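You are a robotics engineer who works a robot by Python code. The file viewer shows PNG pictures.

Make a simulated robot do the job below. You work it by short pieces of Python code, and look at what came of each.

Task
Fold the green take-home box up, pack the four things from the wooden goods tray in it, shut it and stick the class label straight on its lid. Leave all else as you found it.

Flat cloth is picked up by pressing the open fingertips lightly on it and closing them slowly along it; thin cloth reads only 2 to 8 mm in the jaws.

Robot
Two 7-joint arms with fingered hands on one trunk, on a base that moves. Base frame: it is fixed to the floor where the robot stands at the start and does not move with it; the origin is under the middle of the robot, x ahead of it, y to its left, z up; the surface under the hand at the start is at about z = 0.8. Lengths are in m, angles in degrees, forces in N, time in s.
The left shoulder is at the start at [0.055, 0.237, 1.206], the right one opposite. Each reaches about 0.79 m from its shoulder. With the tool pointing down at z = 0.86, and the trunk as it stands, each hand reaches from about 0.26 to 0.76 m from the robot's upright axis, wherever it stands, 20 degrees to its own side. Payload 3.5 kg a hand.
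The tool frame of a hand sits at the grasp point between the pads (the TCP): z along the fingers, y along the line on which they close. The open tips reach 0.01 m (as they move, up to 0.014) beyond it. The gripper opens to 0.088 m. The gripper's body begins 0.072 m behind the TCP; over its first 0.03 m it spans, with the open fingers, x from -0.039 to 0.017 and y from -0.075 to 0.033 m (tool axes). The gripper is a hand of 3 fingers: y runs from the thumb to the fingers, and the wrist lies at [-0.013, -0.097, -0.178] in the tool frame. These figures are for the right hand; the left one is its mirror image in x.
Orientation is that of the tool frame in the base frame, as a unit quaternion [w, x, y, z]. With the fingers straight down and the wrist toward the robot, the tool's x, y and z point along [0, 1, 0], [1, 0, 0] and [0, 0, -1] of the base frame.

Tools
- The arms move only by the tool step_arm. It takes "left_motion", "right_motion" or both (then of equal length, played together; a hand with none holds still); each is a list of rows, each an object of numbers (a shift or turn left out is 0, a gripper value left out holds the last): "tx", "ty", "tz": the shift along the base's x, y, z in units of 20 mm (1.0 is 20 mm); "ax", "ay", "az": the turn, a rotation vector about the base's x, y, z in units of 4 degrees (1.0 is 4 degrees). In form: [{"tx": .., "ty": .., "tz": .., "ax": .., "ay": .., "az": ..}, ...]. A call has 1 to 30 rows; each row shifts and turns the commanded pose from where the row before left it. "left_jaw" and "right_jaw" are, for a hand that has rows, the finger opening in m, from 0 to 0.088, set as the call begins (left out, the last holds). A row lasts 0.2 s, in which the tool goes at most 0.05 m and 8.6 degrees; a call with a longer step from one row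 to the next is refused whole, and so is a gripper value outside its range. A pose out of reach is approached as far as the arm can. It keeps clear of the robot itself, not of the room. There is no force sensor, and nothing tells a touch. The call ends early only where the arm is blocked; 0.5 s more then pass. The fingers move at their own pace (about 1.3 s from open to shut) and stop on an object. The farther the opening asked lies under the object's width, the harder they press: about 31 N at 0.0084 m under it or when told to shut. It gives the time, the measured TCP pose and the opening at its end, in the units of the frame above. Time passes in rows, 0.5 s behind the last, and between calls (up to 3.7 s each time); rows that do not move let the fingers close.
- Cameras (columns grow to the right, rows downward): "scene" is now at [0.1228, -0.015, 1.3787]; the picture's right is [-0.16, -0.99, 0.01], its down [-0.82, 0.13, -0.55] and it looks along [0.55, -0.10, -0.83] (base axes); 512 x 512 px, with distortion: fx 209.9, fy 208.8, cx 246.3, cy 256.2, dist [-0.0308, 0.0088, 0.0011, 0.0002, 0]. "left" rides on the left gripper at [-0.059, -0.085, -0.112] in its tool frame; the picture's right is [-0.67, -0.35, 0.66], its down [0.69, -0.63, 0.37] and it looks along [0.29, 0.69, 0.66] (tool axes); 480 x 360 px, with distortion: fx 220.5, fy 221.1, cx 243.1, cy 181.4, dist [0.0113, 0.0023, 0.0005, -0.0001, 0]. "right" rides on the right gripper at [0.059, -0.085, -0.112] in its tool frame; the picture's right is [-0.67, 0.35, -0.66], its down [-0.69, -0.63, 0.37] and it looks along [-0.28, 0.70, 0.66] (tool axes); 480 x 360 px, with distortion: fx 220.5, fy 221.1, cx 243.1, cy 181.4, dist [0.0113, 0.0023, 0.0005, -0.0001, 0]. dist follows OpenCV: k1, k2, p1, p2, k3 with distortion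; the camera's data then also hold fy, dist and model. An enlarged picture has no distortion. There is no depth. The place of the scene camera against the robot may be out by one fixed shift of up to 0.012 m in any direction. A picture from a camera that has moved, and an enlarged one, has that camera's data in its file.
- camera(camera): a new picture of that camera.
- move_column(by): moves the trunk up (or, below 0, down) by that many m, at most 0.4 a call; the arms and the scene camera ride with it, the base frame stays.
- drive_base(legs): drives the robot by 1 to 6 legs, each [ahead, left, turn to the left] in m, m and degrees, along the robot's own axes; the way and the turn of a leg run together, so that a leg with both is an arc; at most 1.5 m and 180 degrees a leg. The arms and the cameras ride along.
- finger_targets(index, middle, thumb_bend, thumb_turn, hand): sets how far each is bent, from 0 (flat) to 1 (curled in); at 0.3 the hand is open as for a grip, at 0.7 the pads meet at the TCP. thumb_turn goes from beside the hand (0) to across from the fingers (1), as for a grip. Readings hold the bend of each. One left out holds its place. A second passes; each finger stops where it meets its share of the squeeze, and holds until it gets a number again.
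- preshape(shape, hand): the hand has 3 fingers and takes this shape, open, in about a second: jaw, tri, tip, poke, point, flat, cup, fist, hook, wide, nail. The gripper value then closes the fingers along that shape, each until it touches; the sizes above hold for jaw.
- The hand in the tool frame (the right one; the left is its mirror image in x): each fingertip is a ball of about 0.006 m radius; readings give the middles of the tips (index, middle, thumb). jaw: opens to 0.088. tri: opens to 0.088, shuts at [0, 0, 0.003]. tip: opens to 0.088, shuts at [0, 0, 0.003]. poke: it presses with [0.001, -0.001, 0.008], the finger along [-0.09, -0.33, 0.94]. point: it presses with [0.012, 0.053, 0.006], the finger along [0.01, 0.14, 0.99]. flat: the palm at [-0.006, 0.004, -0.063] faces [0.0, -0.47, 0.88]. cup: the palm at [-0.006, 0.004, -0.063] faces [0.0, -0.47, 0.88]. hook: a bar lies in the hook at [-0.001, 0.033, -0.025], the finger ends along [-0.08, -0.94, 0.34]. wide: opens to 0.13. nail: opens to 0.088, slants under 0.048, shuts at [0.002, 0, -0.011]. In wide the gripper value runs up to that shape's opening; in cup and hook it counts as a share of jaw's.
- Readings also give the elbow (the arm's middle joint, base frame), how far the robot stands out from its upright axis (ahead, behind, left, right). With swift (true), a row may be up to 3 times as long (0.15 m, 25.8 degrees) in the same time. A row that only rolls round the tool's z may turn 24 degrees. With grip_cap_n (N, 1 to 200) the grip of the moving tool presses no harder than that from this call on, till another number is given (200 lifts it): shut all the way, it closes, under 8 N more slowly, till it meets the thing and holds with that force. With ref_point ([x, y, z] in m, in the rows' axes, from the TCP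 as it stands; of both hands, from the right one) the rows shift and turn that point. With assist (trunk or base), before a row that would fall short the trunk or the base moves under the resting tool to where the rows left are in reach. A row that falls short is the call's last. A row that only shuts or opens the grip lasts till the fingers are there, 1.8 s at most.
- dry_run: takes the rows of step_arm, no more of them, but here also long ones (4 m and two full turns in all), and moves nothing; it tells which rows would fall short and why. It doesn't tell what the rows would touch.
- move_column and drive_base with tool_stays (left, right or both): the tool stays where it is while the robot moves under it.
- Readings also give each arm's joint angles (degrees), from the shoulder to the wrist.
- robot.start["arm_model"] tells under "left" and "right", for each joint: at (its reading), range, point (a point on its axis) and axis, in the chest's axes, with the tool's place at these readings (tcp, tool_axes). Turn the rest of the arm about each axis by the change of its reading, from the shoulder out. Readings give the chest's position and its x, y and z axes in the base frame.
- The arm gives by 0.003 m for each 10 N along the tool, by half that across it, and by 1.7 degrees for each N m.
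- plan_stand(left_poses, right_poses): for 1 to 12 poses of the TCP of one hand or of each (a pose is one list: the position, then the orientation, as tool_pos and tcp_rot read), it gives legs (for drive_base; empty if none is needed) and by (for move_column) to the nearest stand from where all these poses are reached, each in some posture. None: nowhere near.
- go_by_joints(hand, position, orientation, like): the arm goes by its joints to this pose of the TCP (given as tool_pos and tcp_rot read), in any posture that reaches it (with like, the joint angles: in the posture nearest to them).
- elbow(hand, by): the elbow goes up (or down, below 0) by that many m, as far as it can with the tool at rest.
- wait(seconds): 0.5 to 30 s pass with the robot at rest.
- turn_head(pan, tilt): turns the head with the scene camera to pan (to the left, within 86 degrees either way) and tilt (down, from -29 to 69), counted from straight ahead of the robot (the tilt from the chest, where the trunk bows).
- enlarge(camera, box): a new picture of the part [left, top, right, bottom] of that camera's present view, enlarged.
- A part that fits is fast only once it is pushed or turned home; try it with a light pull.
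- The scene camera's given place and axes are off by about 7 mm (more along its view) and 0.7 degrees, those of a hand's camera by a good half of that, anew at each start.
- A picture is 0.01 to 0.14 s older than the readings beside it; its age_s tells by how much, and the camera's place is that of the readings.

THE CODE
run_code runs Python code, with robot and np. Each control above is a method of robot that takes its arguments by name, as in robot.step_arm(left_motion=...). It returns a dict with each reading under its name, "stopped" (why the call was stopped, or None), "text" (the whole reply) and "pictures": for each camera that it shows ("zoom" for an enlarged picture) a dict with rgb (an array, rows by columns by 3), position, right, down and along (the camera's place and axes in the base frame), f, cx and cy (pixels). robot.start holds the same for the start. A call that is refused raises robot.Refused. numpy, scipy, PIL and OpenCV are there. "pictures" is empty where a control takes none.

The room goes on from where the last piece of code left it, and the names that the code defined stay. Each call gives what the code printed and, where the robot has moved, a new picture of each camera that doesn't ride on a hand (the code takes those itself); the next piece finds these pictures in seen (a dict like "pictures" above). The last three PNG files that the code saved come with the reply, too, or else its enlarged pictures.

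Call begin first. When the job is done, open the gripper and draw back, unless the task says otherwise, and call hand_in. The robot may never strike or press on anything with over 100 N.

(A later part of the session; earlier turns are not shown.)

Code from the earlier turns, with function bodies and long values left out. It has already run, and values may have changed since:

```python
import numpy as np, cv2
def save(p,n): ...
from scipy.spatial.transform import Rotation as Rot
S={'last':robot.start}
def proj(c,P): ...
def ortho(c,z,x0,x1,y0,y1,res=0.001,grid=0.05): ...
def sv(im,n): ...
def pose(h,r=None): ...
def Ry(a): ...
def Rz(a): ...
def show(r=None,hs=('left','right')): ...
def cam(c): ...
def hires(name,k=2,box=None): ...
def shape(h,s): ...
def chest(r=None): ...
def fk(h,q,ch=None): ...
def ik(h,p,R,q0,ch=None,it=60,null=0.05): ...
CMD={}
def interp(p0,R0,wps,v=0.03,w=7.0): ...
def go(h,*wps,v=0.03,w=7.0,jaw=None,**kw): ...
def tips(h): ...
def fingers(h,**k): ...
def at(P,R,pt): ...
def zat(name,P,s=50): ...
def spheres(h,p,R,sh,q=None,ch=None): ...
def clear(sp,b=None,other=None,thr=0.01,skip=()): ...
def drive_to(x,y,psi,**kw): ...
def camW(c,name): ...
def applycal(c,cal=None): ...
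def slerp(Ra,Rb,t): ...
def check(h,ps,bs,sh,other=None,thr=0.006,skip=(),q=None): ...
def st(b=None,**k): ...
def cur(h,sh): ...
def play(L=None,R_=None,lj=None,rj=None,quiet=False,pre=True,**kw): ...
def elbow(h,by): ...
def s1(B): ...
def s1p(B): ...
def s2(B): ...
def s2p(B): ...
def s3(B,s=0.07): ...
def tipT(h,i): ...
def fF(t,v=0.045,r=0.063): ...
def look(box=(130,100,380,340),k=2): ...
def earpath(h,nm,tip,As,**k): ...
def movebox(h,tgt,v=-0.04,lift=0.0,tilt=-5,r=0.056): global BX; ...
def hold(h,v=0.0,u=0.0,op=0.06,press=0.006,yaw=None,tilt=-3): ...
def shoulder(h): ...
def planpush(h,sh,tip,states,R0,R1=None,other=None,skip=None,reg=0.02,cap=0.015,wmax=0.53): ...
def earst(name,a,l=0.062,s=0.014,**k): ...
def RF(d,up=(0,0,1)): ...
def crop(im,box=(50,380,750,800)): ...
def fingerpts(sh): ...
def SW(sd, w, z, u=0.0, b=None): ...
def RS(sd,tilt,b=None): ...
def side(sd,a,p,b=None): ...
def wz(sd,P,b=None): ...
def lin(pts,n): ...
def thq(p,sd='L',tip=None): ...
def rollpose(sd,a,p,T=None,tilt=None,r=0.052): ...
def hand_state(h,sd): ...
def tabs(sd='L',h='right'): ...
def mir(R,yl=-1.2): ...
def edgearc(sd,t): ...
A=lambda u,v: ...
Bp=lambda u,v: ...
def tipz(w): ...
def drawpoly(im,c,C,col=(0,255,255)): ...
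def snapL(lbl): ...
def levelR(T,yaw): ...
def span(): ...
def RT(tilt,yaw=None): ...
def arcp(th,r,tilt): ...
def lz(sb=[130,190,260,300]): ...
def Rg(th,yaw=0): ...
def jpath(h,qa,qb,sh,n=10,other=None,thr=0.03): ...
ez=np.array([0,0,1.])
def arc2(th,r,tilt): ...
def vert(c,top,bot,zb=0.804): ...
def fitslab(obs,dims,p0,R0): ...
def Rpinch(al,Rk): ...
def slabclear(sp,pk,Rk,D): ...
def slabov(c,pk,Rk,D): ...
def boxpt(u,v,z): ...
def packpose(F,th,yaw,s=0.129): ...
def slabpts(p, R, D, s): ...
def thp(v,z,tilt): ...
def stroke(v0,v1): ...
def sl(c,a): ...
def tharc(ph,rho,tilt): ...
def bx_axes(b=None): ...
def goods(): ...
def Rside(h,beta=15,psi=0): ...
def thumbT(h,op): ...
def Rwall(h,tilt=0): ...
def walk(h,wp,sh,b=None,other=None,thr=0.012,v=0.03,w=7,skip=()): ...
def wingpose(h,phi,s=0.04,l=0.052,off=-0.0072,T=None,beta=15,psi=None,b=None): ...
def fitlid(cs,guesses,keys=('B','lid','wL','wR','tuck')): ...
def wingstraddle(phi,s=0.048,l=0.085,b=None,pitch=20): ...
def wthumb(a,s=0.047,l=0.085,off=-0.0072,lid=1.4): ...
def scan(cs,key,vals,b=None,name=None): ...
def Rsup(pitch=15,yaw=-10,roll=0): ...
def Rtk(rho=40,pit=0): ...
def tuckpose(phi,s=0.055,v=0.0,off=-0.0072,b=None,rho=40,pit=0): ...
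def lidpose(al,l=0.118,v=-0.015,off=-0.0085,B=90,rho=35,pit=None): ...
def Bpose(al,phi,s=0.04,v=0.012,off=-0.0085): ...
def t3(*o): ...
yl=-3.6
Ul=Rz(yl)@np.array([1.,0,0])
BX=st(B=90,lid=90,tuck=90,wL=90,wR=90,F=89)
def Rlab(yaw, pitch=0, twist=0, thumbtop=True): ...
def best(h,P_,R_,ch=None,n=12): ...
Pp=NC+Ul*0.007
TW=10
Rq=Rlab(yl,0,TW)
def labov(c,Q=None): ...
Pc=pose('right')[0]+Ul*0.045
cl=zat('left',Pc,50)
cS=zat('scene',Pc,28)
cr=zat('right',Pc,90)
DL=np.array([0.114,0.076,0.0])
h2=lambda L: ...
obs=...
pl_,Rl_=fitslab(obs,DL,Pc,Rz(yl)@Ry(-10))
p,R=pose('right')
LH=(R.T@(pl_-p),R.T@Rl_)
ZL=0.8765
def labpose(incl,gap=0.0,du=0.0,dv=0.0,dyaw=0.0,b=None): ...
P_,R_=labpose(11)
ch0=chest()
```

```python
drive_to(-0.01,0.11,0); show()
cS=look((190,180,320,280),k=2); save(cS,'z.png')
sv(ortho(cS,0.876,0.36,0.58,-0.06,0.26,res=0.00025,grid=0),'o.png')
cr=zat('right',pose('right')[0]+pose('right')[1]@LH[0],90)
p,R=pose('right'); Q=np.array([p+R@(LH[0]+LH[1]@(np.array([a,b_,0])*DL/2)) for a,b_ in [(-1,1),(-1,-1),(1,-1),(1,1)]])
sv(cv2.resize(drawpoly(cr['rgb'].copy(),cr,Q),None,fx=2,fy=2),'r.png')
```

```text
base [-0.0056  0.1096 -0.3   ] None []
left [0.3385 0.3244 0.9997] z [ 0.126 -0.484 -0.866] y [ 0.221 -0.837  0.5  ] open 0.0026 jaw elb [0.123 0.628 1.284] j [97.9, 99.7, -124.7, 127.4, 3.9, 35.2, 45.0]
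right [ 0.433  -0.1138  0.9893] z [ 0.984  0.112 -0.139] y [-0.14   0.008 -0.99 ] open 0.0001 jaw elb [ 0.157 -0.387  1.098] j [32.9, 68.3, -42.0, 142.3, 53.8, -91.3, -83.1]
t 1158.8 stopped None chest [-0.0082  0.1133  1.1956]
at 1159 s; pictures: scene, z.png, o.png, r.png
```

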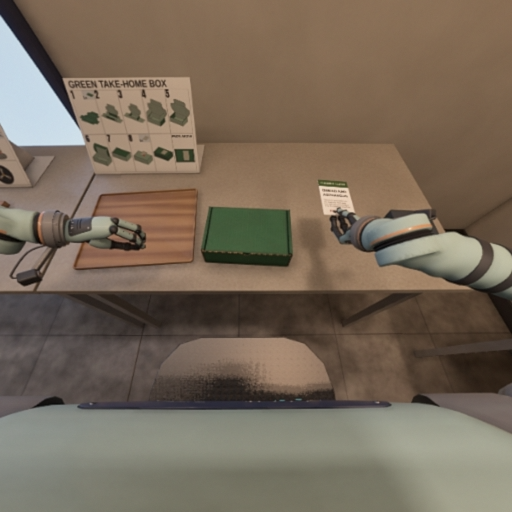

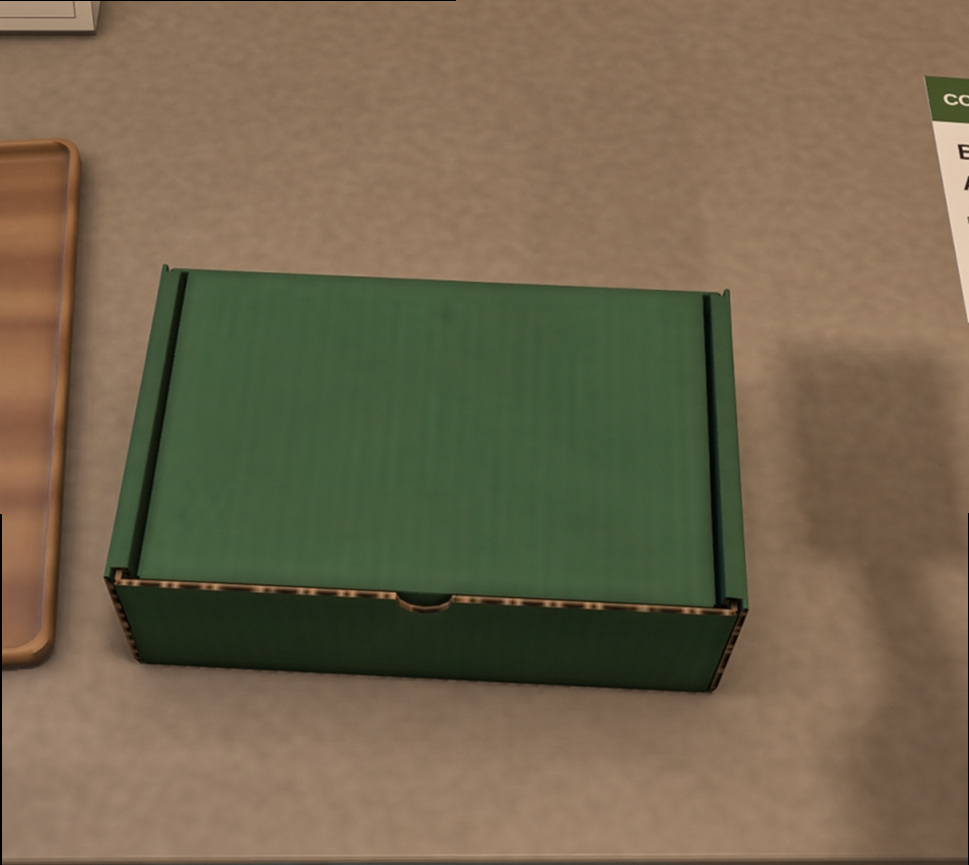

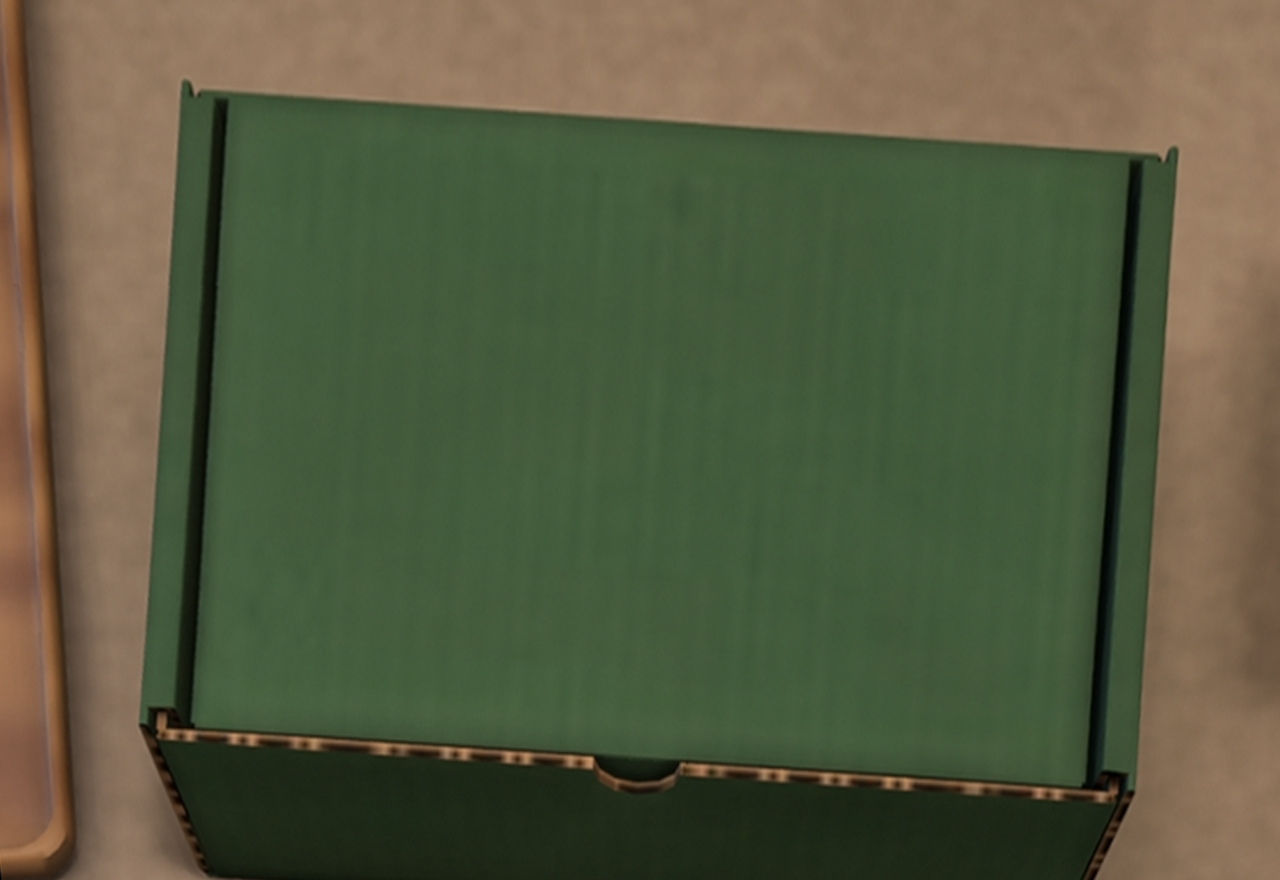

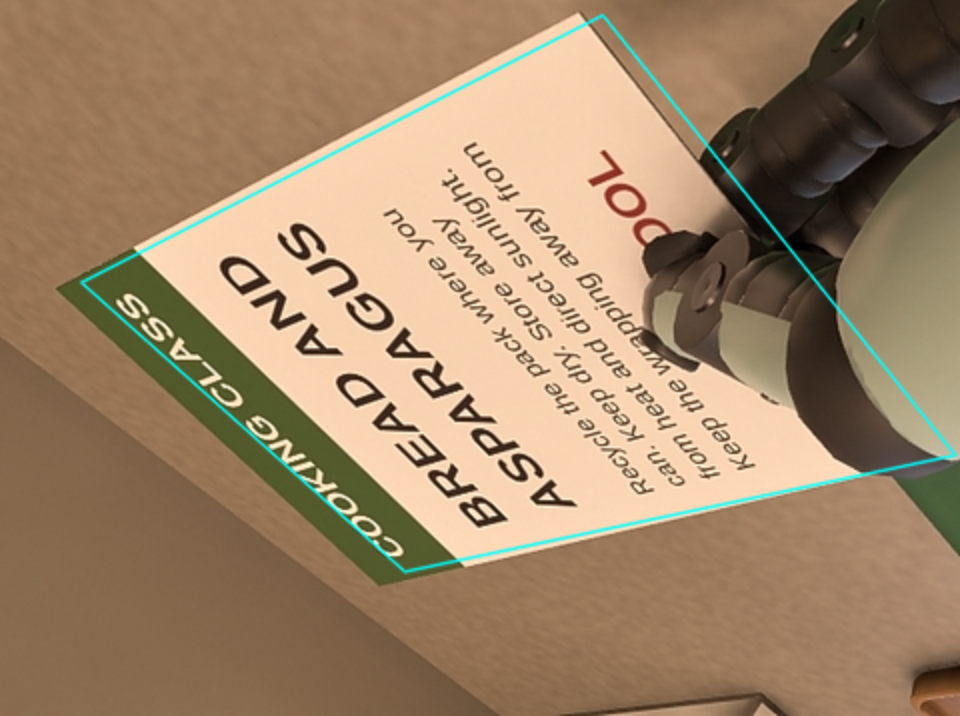

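```python
BX=st(x=0.4705,y=0.0951,yaw=-3.85); U,V,Z=bx_axes(); yb=BX['yaw']
INC=15
Pw,Rw=labpose(INC,gap=0.008)
wr=[(Pw-V*0.08+Z*0.045,slerp(CMD['right'][1],Rw,0.7)),(Pw+Z*0.025,Rw),(Pw,Rw,0.012)]
RP=Rz(yb)@RT(-15,15); PK=np.array([-0.0013,0.0018,0.0019])
pin=lambda h,dv=0.0: at(boxpt(0.051,-0.0196+dv,ZL+0.0075+h),RP,PK)
wl=[((0.44,0.22,0.96),slerp(CMD['left'][1],RP,0.7)),pin(0.03,0.07)]
print(walk('right',wr,0.0,thr=0.02)); print(walk('left',wl+[pin(0.02),pin(0.0)],'poke2',other=spheres('right',Pw,Rw,0.0),thr=0.02))
```

```text
right {('m1', 'F'): 14.7, ('m0', 'F'): 12.8, ('m1', 'lid'): 13.5, ('m0', 'lid'): 12.5, ('m2', 'lid'): 17.5, ('m1', 'tuck'): 13.5, ('m0', 'tuck'): 12.5} every row is in reach
12.5
left {('i1', 'lid'): 13.3, ('i2', 'lid'): 1.5} every row is in reach
1.5
at 1159 s; pictures: scene
```

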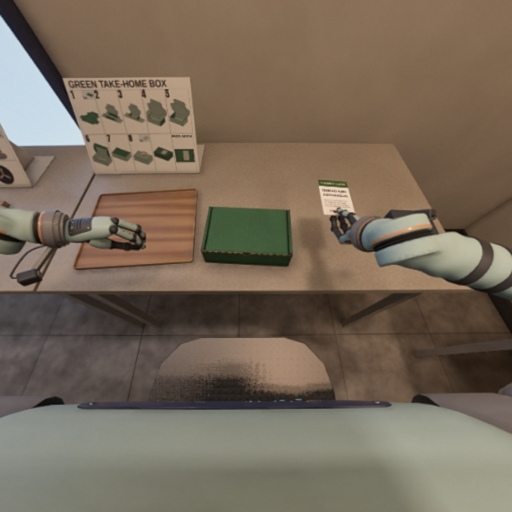

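```python
print('LH',LH); print('PK',PK,'RP',RP); print('wr',wr); print('wl',wl); print('DL',DL)
show()
```

```text
LH (array([ 0.0081, -0.0063,  0.0444]), array([[ 0.1487, -0.9888,  0.0118],
       [-0.1517, -0.0345, -0.9878],
       [ 0.9772,  0.1451, -0.1551]]))
PK [-0.0013  0.0018  0.0019] RP [[ 0.9811  0.1868  0.05  ]
 [ 0.1934 -0.9477 -0.2539]
 [ 0.      0.2588 -0.9659]]
wr [(array([ 0.422 , -0.0001,  0.9566]), array([[ 0.089 , -0.3269,  0.9409],
       [-0.9957, -0.0037,  0.0929],
       [-0.0269, -0.9451, -0.3258]])), (array([0.4274, 0.0797, 0.9366]), array([[ 0.0799, -0.4036,  0.9115],
       [-0.9964, -0.0075,  0.0841],
       [-0.0271, -0.9149, -0.4027]])), (array([0.4274, 0.0797, 0.9116]), array([[ 0.0799, -0.4036,  0.9115],
       [-0.9964, -0.0075,  0.0841],
       [-0.0271, -0.9149, -0.4027]]), 0.012)]
wl [((0.44, 0.22, 0.96), array([[ 0.9773,  0.1992,  0.0719],
       [ 0.2118, -0.9213, -0.3261],
       [ 0.0013,  0.3339, -0.9426]])), (array([0.5256, 0.1444, 0.9154]), array([[ 0.9811,  0.1868,  0.05  ],
       [ 0.1934, -0.9477, -0.2539],
       [ 0.    ,  0.2588, -0.9659]]))]
DL [0.114 0.076 0.   ]
left [0.3385 0.3244 0.9997] z [ 0.126 -0.484 -0.866] y [ 0.221 -0.837  0.5  ] open 0.0026 jaw elb [0.123 0.628 1.284] j [97.9, 99.7, -124.7, 127.4, 3.9, 35.2, 45.0]
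right [ 0.433  -0.1138  0.9893] z [ 0.984  0.112 -0.139] y [-0.14   0.008 -0.99 ] open 0.0001 jaw elb [ 0.157 -0.387  1.098] j [32.9, 68.3, -42.0, 142.3, 53.8, -91.3, -83.1]
t 1158.8 stopped None chest [-0.0082  0.1133  1.1956]
at 1159 s; pictures: none, as the robot has not moved
```

```python
c=look((130,100,420,360),2)
from PIL import Image
Image.fromarray(c['rgb']).save('a.png')
cr=cam('right'); Image.fromarray(cr['rgb']).save('b.png')
```

```text
at 1159 s; pictures: a.png, b.png
```

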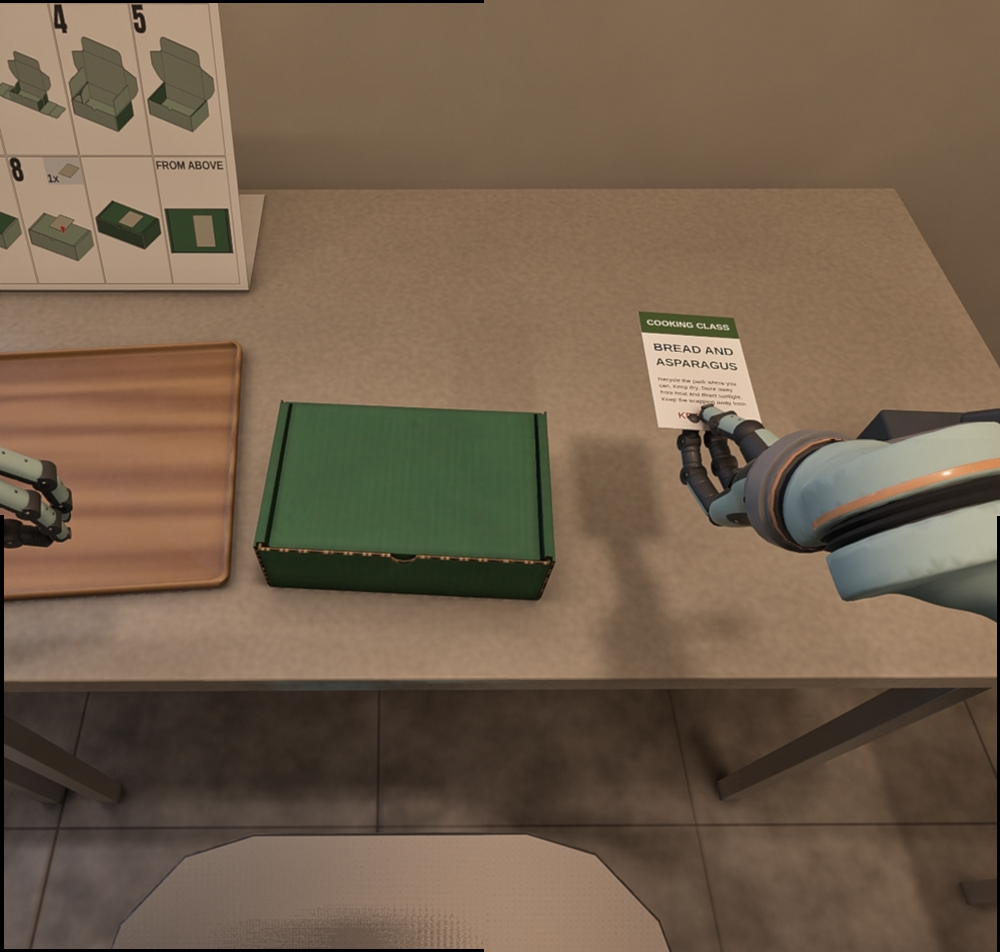

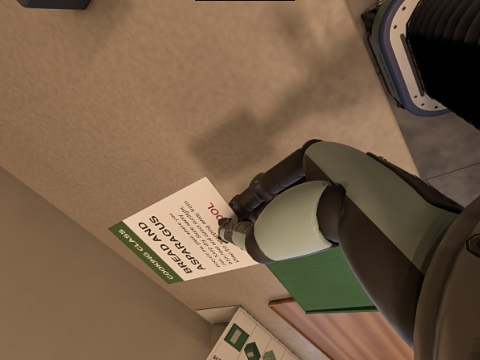

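```python
shape('left','poke')
print(tipT('left',0),tipT('left',1),tipT('left',2),PK)
psR=interp(*CMD['right'],wr,0.02,6); psL=interp(*CMD['left'],wl,0.025,7)
n=max(len(psR),len(psL)); print(len(psR),len(psL))
psR=psR+[psR[-1]]*(n-len(psR)); psL=psL+[psL[-1]]*(n-len(psL))
play(L=psL,R_=psR)
cs=look((180,170,330,300),2); save(cs,'a.png')
cr=hires('right',2); save(cr,'b.png'); cl=hires('left',2); save(cl,'c.png')
```

```text
[-0.0007  0.0038  0.004 ] [ 0.0077 -0.0032 -0.035 ] [-0.0111  0.002  -0.031 ] [-0.0013  0.0018  0.0019]
14 12
left at [0.5259 0.1423 0.9157] err mm [ 0.3 -2.1  0.3] deg [ 0.1  0.3 -0.1] op 0.0002
right at [0.4273 0.0775 0.9123] err mm [-0.1 -2.2  0.7] deg [-0.   0.1 -0. ] op 0.0001
at 1164 s; pictures: scene, a.png, b.png, c.png
```

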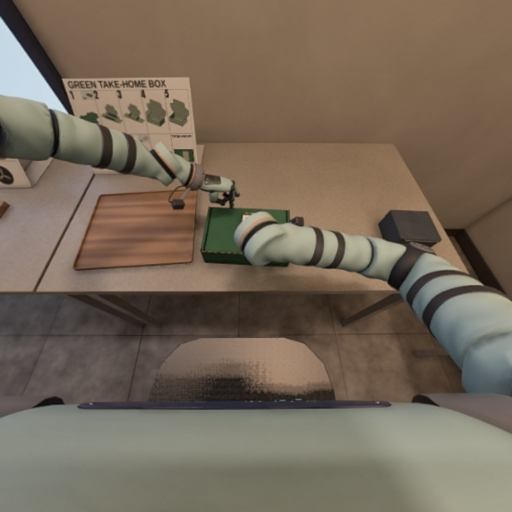

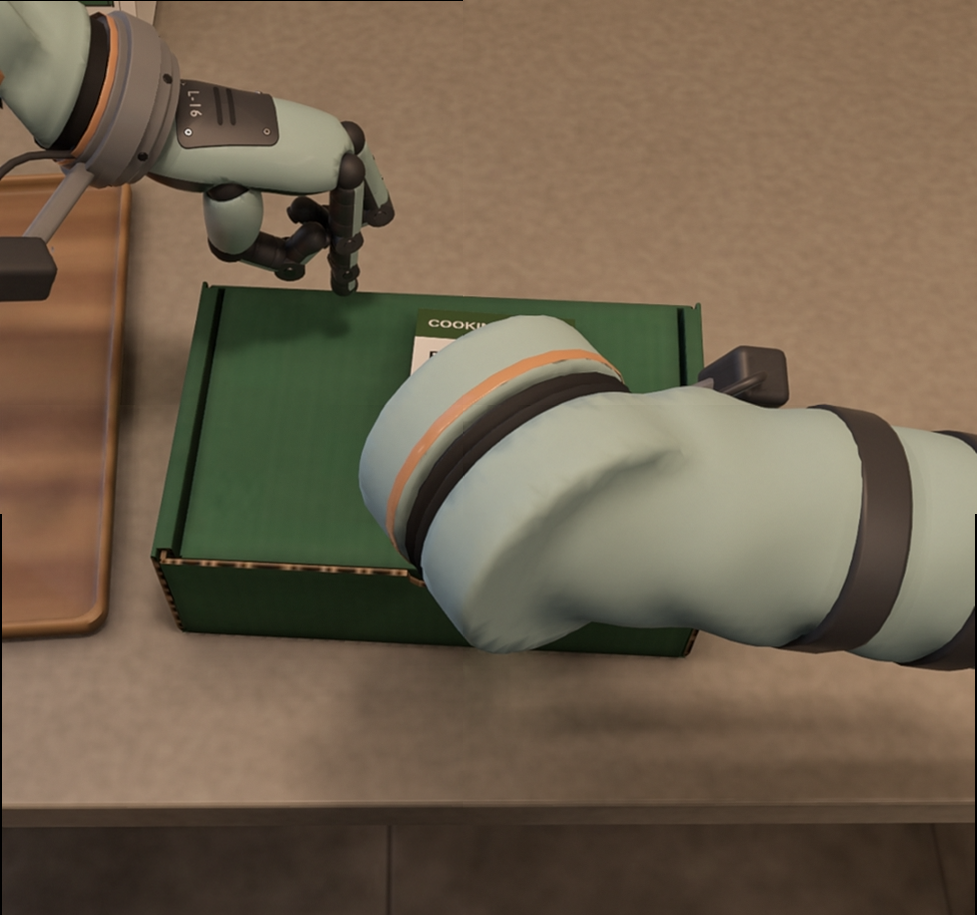

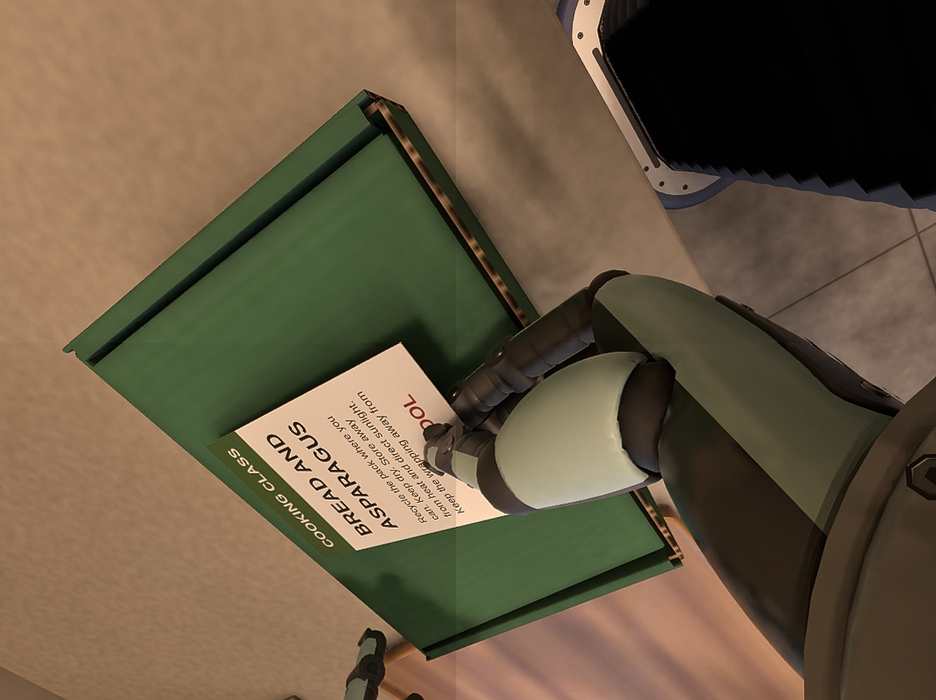

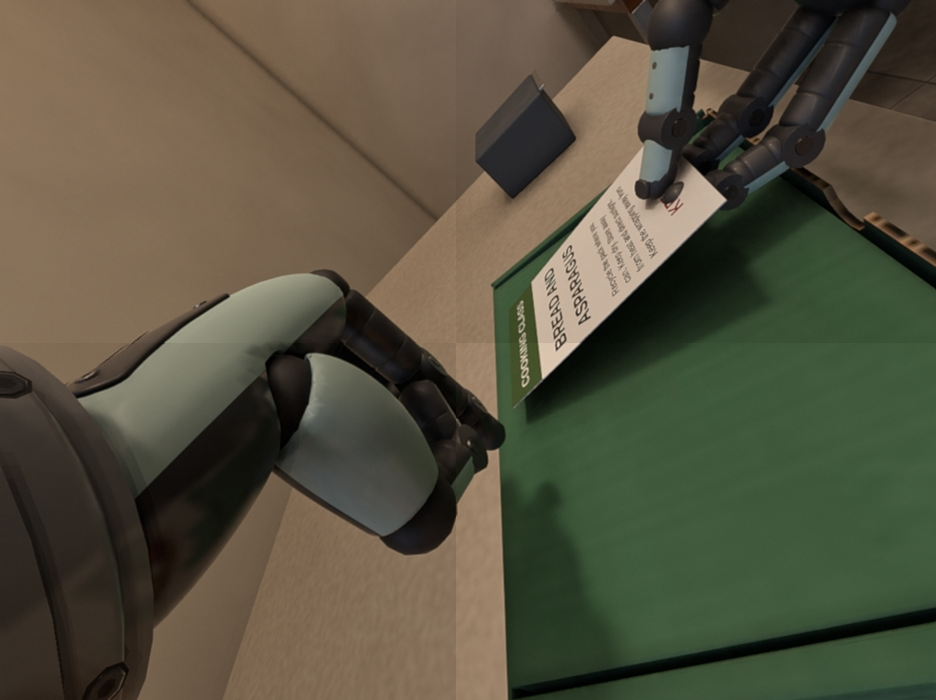

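```python
def crop(c,u,v,s=30,k=8):
    im=c['rgb']; M=np.array([[k,0,-(u-s)*k],[0,k,-(v-s)*k]],float)
    o=cv2.warpAffine(im,M,(2*s*k,2*s*k),flags=cv2.INTER_CUBIC); o=np.clip(o*1.5,0,255).astype(np.uint8)
    for d in range(-s,s+1,10):
        cv2.line(o,((d+s)*k,0),((d+s)*k,8),(255,255,0),1); cv2.putText(o,str(u+d),((d+s)*k+2,20),0,0.4,(255,255,0),1)
        cv2.line(o,(0,(d+s)*k),(8,(d+s)*k),(255,255,0),1); cv2.putText(o,str(v+d),(10,(d+s)*k+4),0,0.4,(255,255,0),1)
    cv2.drawMarker(o,(s*k,s*k),(255,0,0),cv2.MARKER_CROSS,12,1)
    return o
ims=[crop(cr,207,446,20),crop(cr,335,562,20),crop(cr,401,342,20),crop(cl,513,407,20),crop(cl,727,201,20),crop(cl,518,292,20),crop(cs,418,310,20),crop(cs,575,320,20)]
sv(np.vstack([np.hstack(ims[:4]),np.hstack(ims[4:])]),'a.png')
p,R=pose('right'); pl=p+R@LH[0]; Rl=R@LH[1]
C=np.array([pl+Rl@(np.array(s)*DL/2) for s in [(1,1,0),(1,-1,0),(-1,-1,0),(-1,1,0)]])
for nm,c in (('r',cr),('l',cl),('s',cs)): print(nm,proj(c,C).round(1).tolist())
sv(ortho(cr,ZL,0.36,0.58,-0.06,0.26,res=0.0004,grid=0.05),'b.png')
sv(ortho(cl,ZL,0.36,0.58,-0.06,0.26,res=0.0004,grid=0.05),'c.png')
```

```text
r [[332.0, 547.0], [211.7, 439.8], [402.7, 339.6], [534.3, 503.3]]
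l [[521.1, 404.2], [512.2, 306.0], [655.6, 119.1], [730.8, 187.4]]
s [[416.9, 315.6], [573.5, 322.5], [579.2, 476.0], [399.7, 467.5]]
at 1164 s; pictures: a.png, b.png, c.png
```

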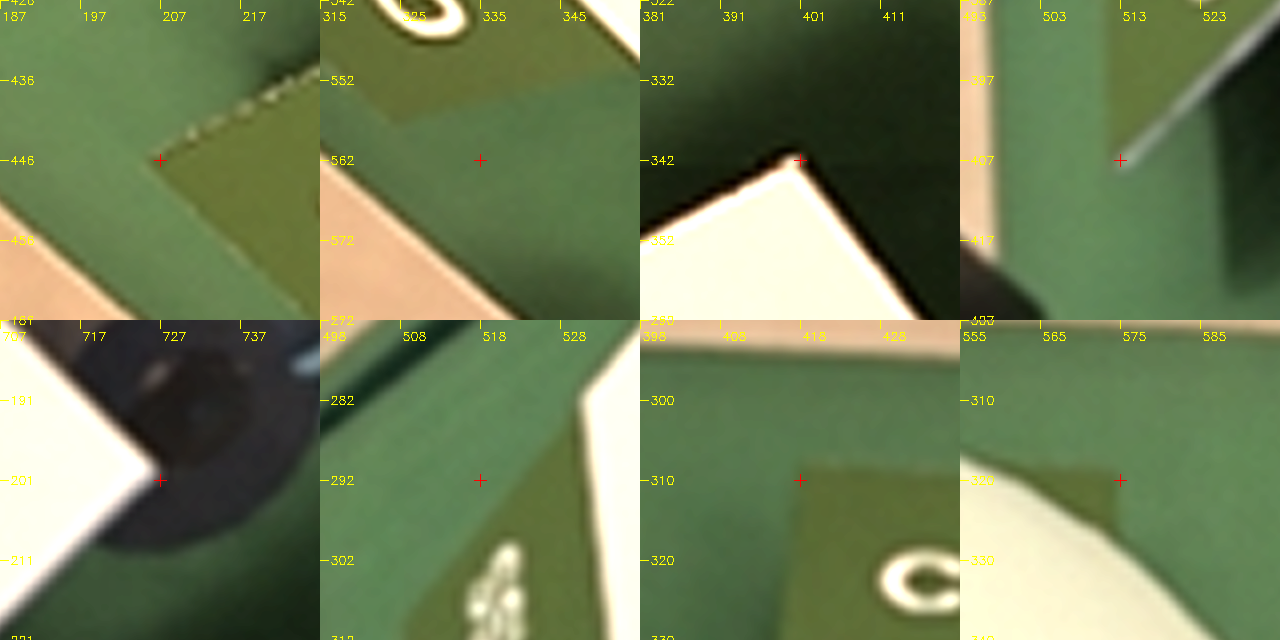

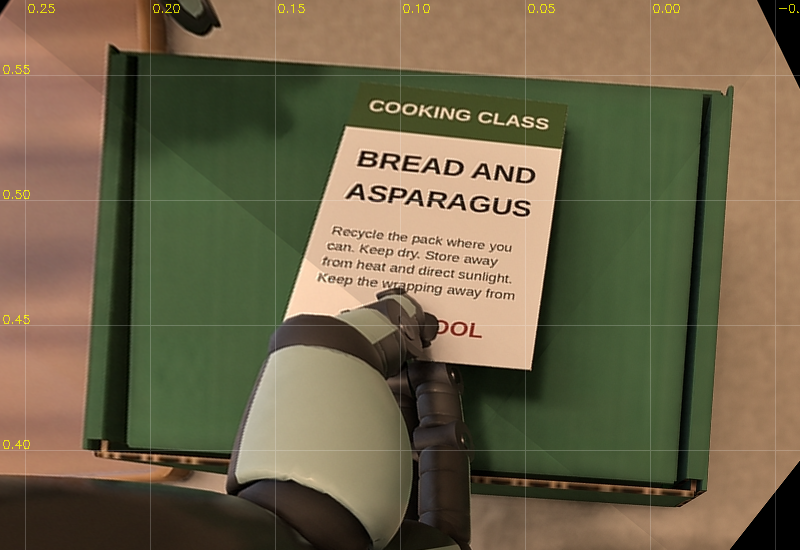

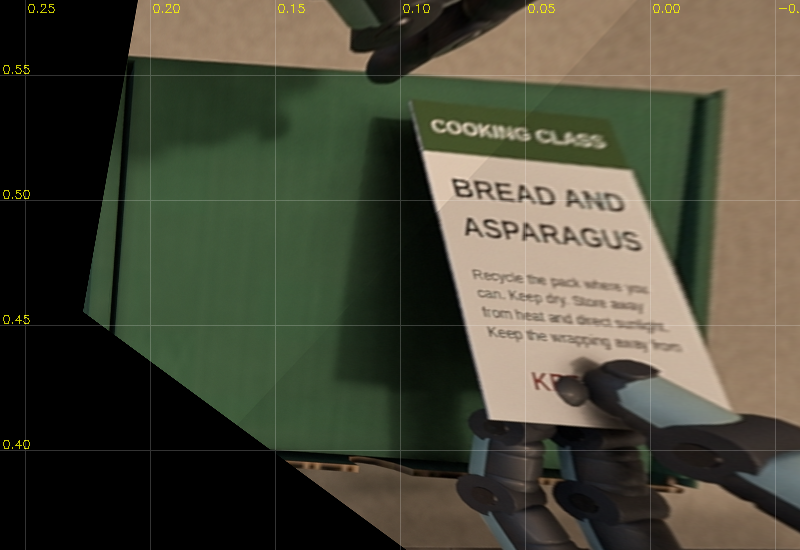

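```python
FL,FR,NR,NL=(1,1,0),(1,-1,0),(-1,-1,0),(-1,1,0)
obs=[(cr,FR,205.2,445.5),(cr,FL,324,557.5),(cr,NR,400.3,341.2),(cl,FL,512,407.5),(cl,NL,726.7,199.5),(cs,FL,417.7,308),(cs,FR,574.8,318.5)]
def rep(pl,Rl):
    Rb_=Rz(BX['yaw']); o=np.array([BX['x'],BX['y'],0])
    for nm,s in (('FL',FL),('FR',FR),('NR',NR),('NL',NL)):
        q=Rb_.T@(pl+Rl@(np.array(s)*DL/2)-o); print(nm,(q-[0,0,ZL]).round(4))
    print('euler ZYX rel',Rot.from_matrix(Rb_.T@Rl).as_euler('ZYX',degrees=True).round(2))
p1,R1=fitslab(obs,DL,pl,Rl); rep(p1,R1)
p2,R2=fitslab(obs[:5],DL,pl,Rl); rep(p2,R2)
p3,R3=fitslab(obs[:3],DL,pl,Rl); rep(p3,R3)
print('planned'); rep(pl,Rl)
# box edges in right cam ortho
def o2w(i,j,x1=0.58,y1=0.26,res=0.0004): return np.array([x1-j*res,y1-i*res])
for nm,a,b in (('far r',(140,54),(700,93)),('near r',(128,447),(676,485)),('far l',(135,57),(695,94))):
    A,B=o2w(*a),o2w(*b); d=A-B; print(nm,np.degrees(np.arctan2(-d[0],d[1])).round(2), (Rz(BX['yaw'])[:2,:2].T@(A-[BX['x'],BX['y']])).round(4),(Rz(BX['yaw'])[:2,:2].T@(B-[BX['x'],BX['y']])).round(4))
sv(ortho(cs,ZL,0.36,0.58,-0.06,0.26,res=0.0004,grid=0.05),'a.png')
```

```text
res mm [ 0.3 -0.3  0.4 -1.4  0.4 -0.2 -0.2 -0.7 -0.3 -0.  -0.4 -0.7 -0.7 -1.1]
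FL [0.0608 0.0163 0.0108]
FR [ 0.0601 -0.0596  0.0096]
NR [-0.051  -0.0589  0.035 ]
NL [-0.0503  0.017   0.0362]
euler ZYX rel [-0.36 12.92  0.93]
res mm [ 0.3  0.5  0.5 -0.7  0.1 -0.1 -0.6 -0.4 -0.2  0.1]
FL [0.061  0.0169 0.0113]
FR [ 0.0606 -0.0591  0.0098]
NR [-0.0507 -0.0589  0.0347]
NL [-0.0503  0.0171  0.0361]
euler ZYX rel [-0.07 12.61  1.09]
res mm [-0.  0. -0. -0. -0. -0.]
FL [0.0602 0.0162 0.013 ]
FR [ 0.0594 -0.0598  0.0106]
NR [-0.0515 -0.0595  0.0369]
NL [-0.0507  0.0165  0.0393]
euler ZYX rel [-0.17 13.32  1.88]
planned
FL [0.057  0.0161 0.0085]
FR [ 0.057  -0.0599  0.0085]
NR [-0.053  -0.0598  0.0383]
NL [-0.053   0.0162  0.0382]
euler ZYX rel [-0.01 15.12 -0.01]
far r -3.98 [0.0804 0.1146] [ 0.0799 -0.11  ]
near r -3.97 [-0.0768  0.1088] [-0.0772 -0.1109]
far l -3.78 [0.0791 0.1165] [ 0.0793 -0.108 ]
at 1164 s; pictures: a.png
```

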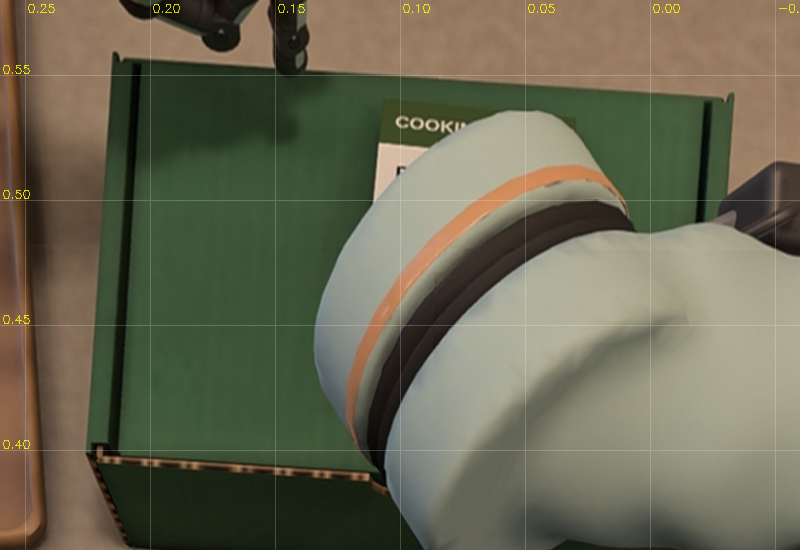

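```python
pm=(p1+p2)/2; Rm=slerp(R1,R2,0.5) if False else Rot.from_matrix([R1,R2]).mean().as_matrix()
p,R=pose('right'); LH=(R.T@(pm-p),R.T@Rm)
PK=tipT('left',0); print(PK)
wr2=[labpose(15,0.006,dv=0.0015),labpose(15,0.0003,dv=0.0015)+(0.003,)]
wl2=[pin(0.025,0.002),pin(0.008,0.002)+(0.008,)]
psR=interp(*CMD['right'],wr2,0.005,2); psL=interp(*CMD['left'],wl2,0.02,5)
n=max(len(psR),len(psL)); print(len(psR),len(psL))
psR=psR+[psR[-1]]*(n-len(psR)); psL=psL+[psL[-1]]*(n-len(psL))
play(L=psL,R_=psR)
print(tips('left')[0],boxpt(0.051,-0.0196,ZL+0.0075)); print(tips('right'))
cr=hires('right',2); save(cr,'b.png'); cl=hires('left',2); save(cl,'c.png')
sv(ortho(cr,ZL,0.36,0.58,-0.06,0.26,res=0.0004,grid=0.05),'a.png')
```

```text
[-0.0022 -0.0006  0.0026]
4 7
left at [0.5239 0.0747 0.8956] err mm [1.5 0.1 0.9] deg [ 0.1  0.3 -0.1] op 0.0002
right at [0.4248 0.0782 0.9048] err mm [-0.2 -2.4 -1.4] deg [-0.2 -0.2  0. ] op 0.0001
[0.5217 0.0742 0.8929] [0.5201 0.0721 0.884 ]
[[0.4273 0.0732 0.8998]
 [0.4254 0.0881 0.9005]
 [0.4274 0.0779 0.9071]]
at 1166 s; pictures: scene, b.png, c.png, a.png
```

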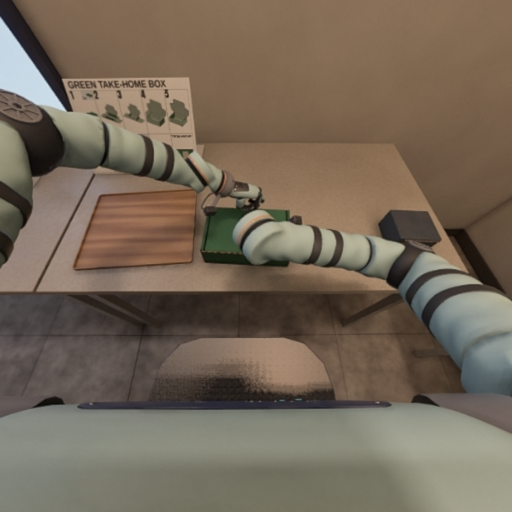

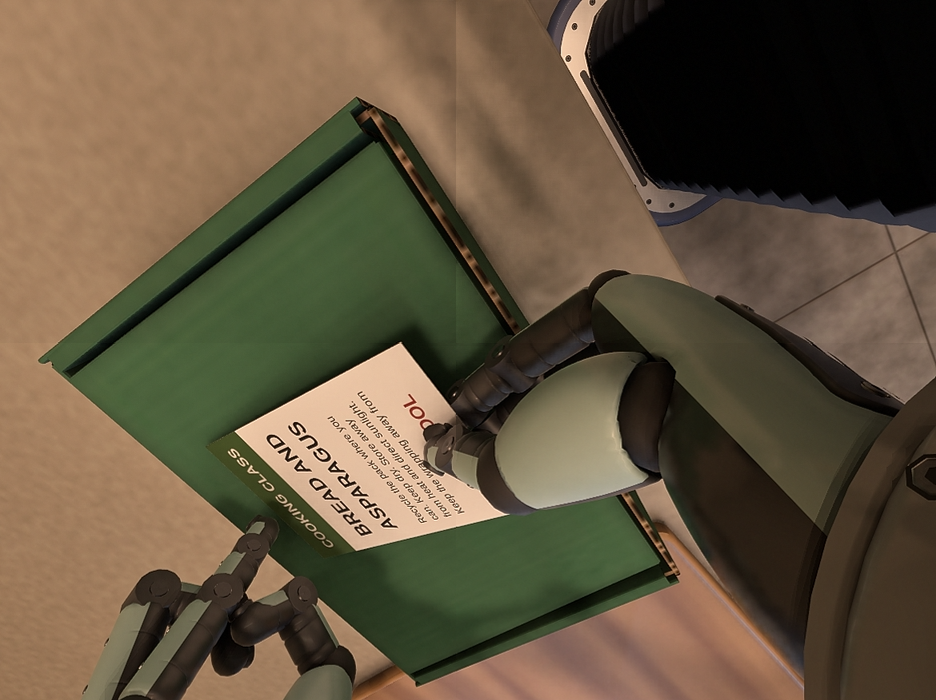

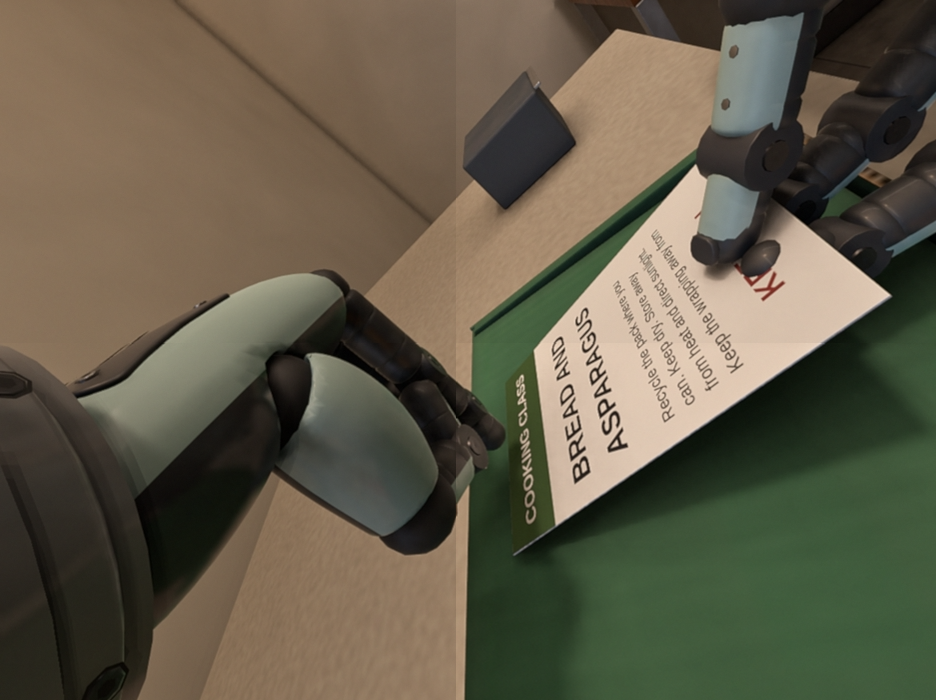

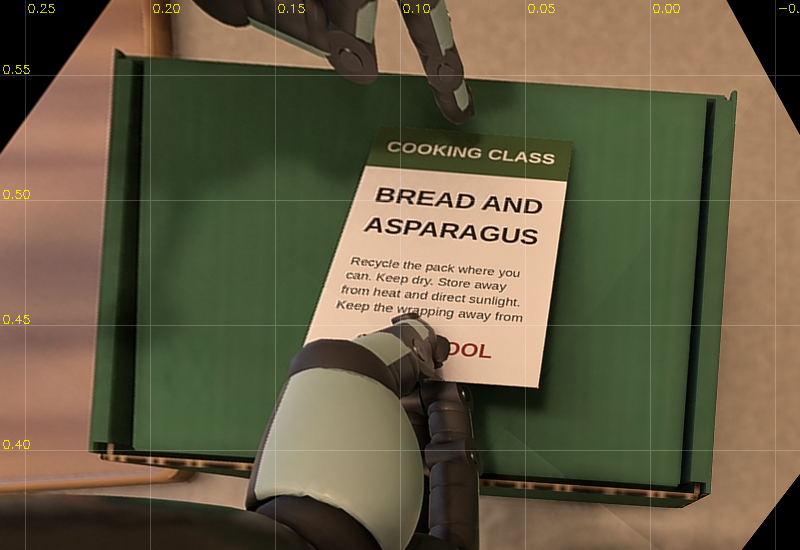

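```python
pinuv=lambda u,v,h: at(boxpt(u,v,ZL+0.0075+h),RP,PK)
go('left',pinuv(0.0475,-0.0196,0.003)+(0.004,),pinuv(0.0475,-0.0196,-0.0045)+(0.002,))
print(tips('left')[0],tipT('left',0),PK); print(tips('right'))
cr=hires('right',2); save(cr,'b.png'); cl=hires('left',2); save(cl,'c.png')
sv(ortho(cr,ZL,0.36,0.58,-0.06,0.26,res=0.0004,grid=0.05),'a.png'); print({k:v for k,v in S['last'].items() if 'right' in k and ('bend' in k or 'finger' in k)})
```

```text
left at [0.5184 0.0718 0.8859] err mm [-0.3 -1.1  3.7] deg [-0.   0.3 -0.1] op 0.0002
[0.5161 0.0708 0.8842] [-0.0025  0.0001  0.0018] [-0.0022 -0.0006  0.0026]
[[0.4271 0.0733 0.8996]
 [0.4252 0.0883 0.9003]
 [0.4273 0.0781 0.9069]]
{'right_bend': [0.71, 0.71, 0.72, 1.0], 'right_fingertips': [[0.0053, 0.0035, 0.004], [-0.0098, 0.0033, 0.0032], [0.0005, -0.0032, 0.0013]]}
at 1167 s; pictures: scene, b.png, c.png, a.png
```

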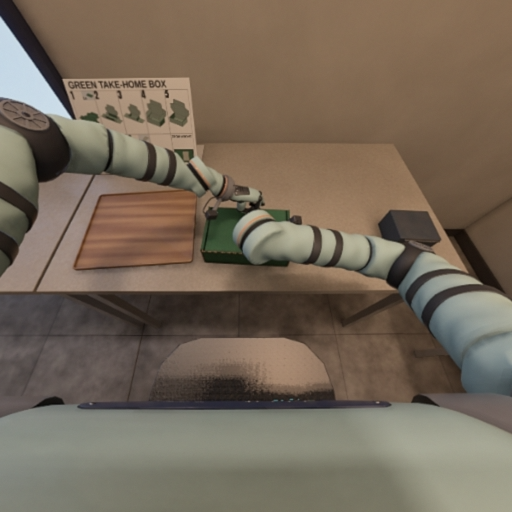

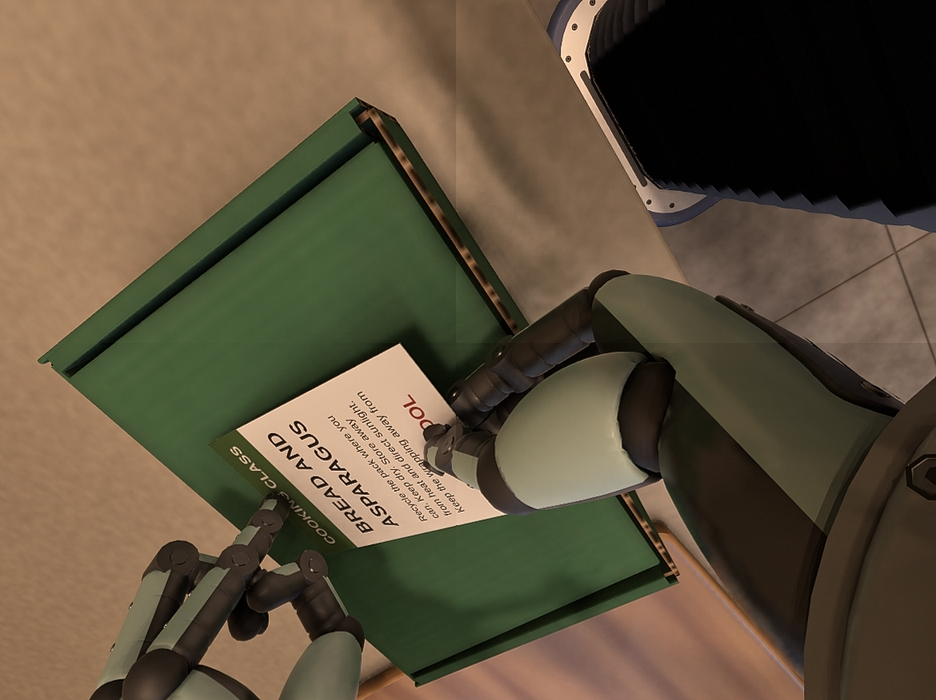

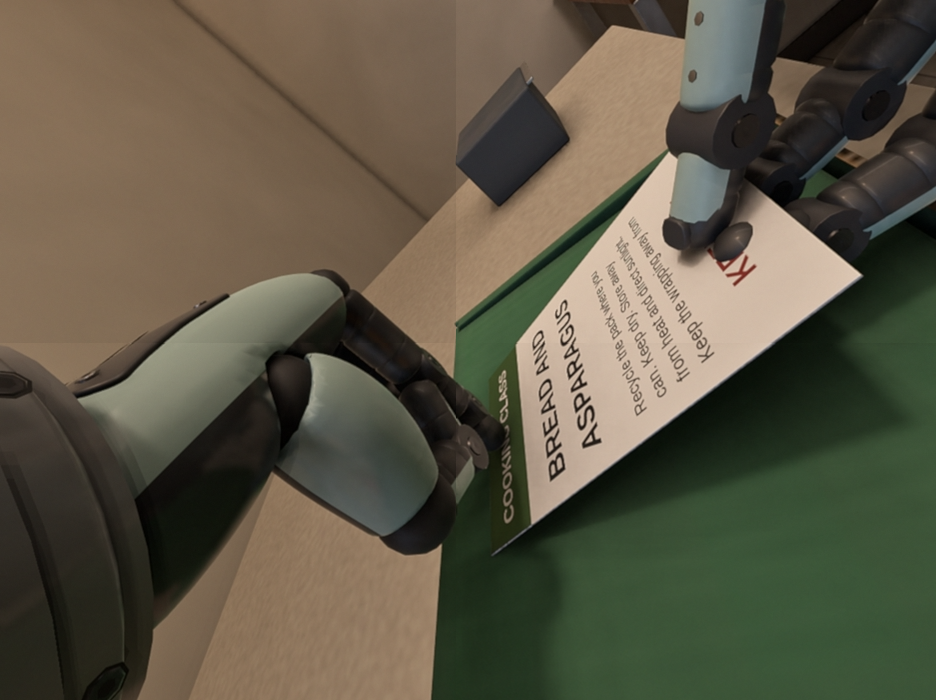

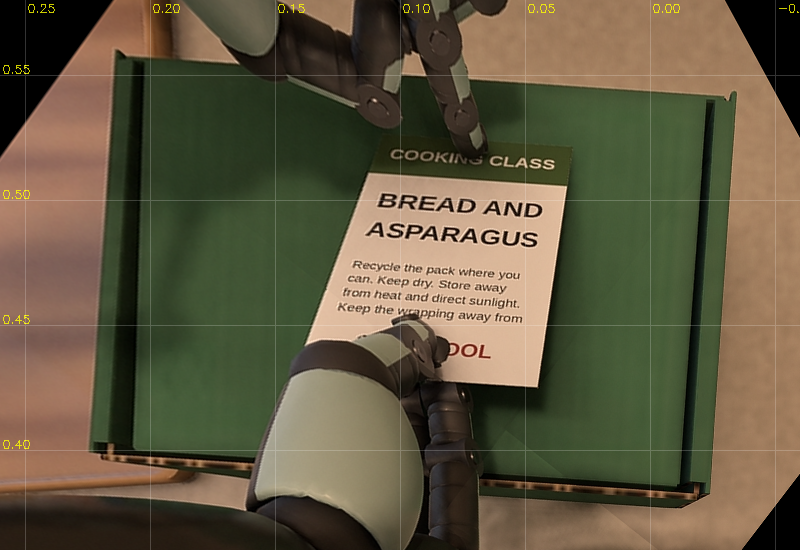

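```python
fingers('right',thumb_bend=0.55)
print(tips('right'),S['last']['right_bend'])
cr=hires('right',2); sv(ortho(cr,ZL,0.36,0.58,-0.06,0.26,res=0.0004,grid=0.05),'a.png'); cl=hires('left',2); save(cl,'c.png')
```

```text
[[0.427  0.0733 0.8999]
 [0.425  0.0883 0.9006]
 [0.4369 0.0818 0.9243]] [0.71, 0.71, 0.6, 1.0]
at 1169 s; pictures: scene, a.png, c.png
```

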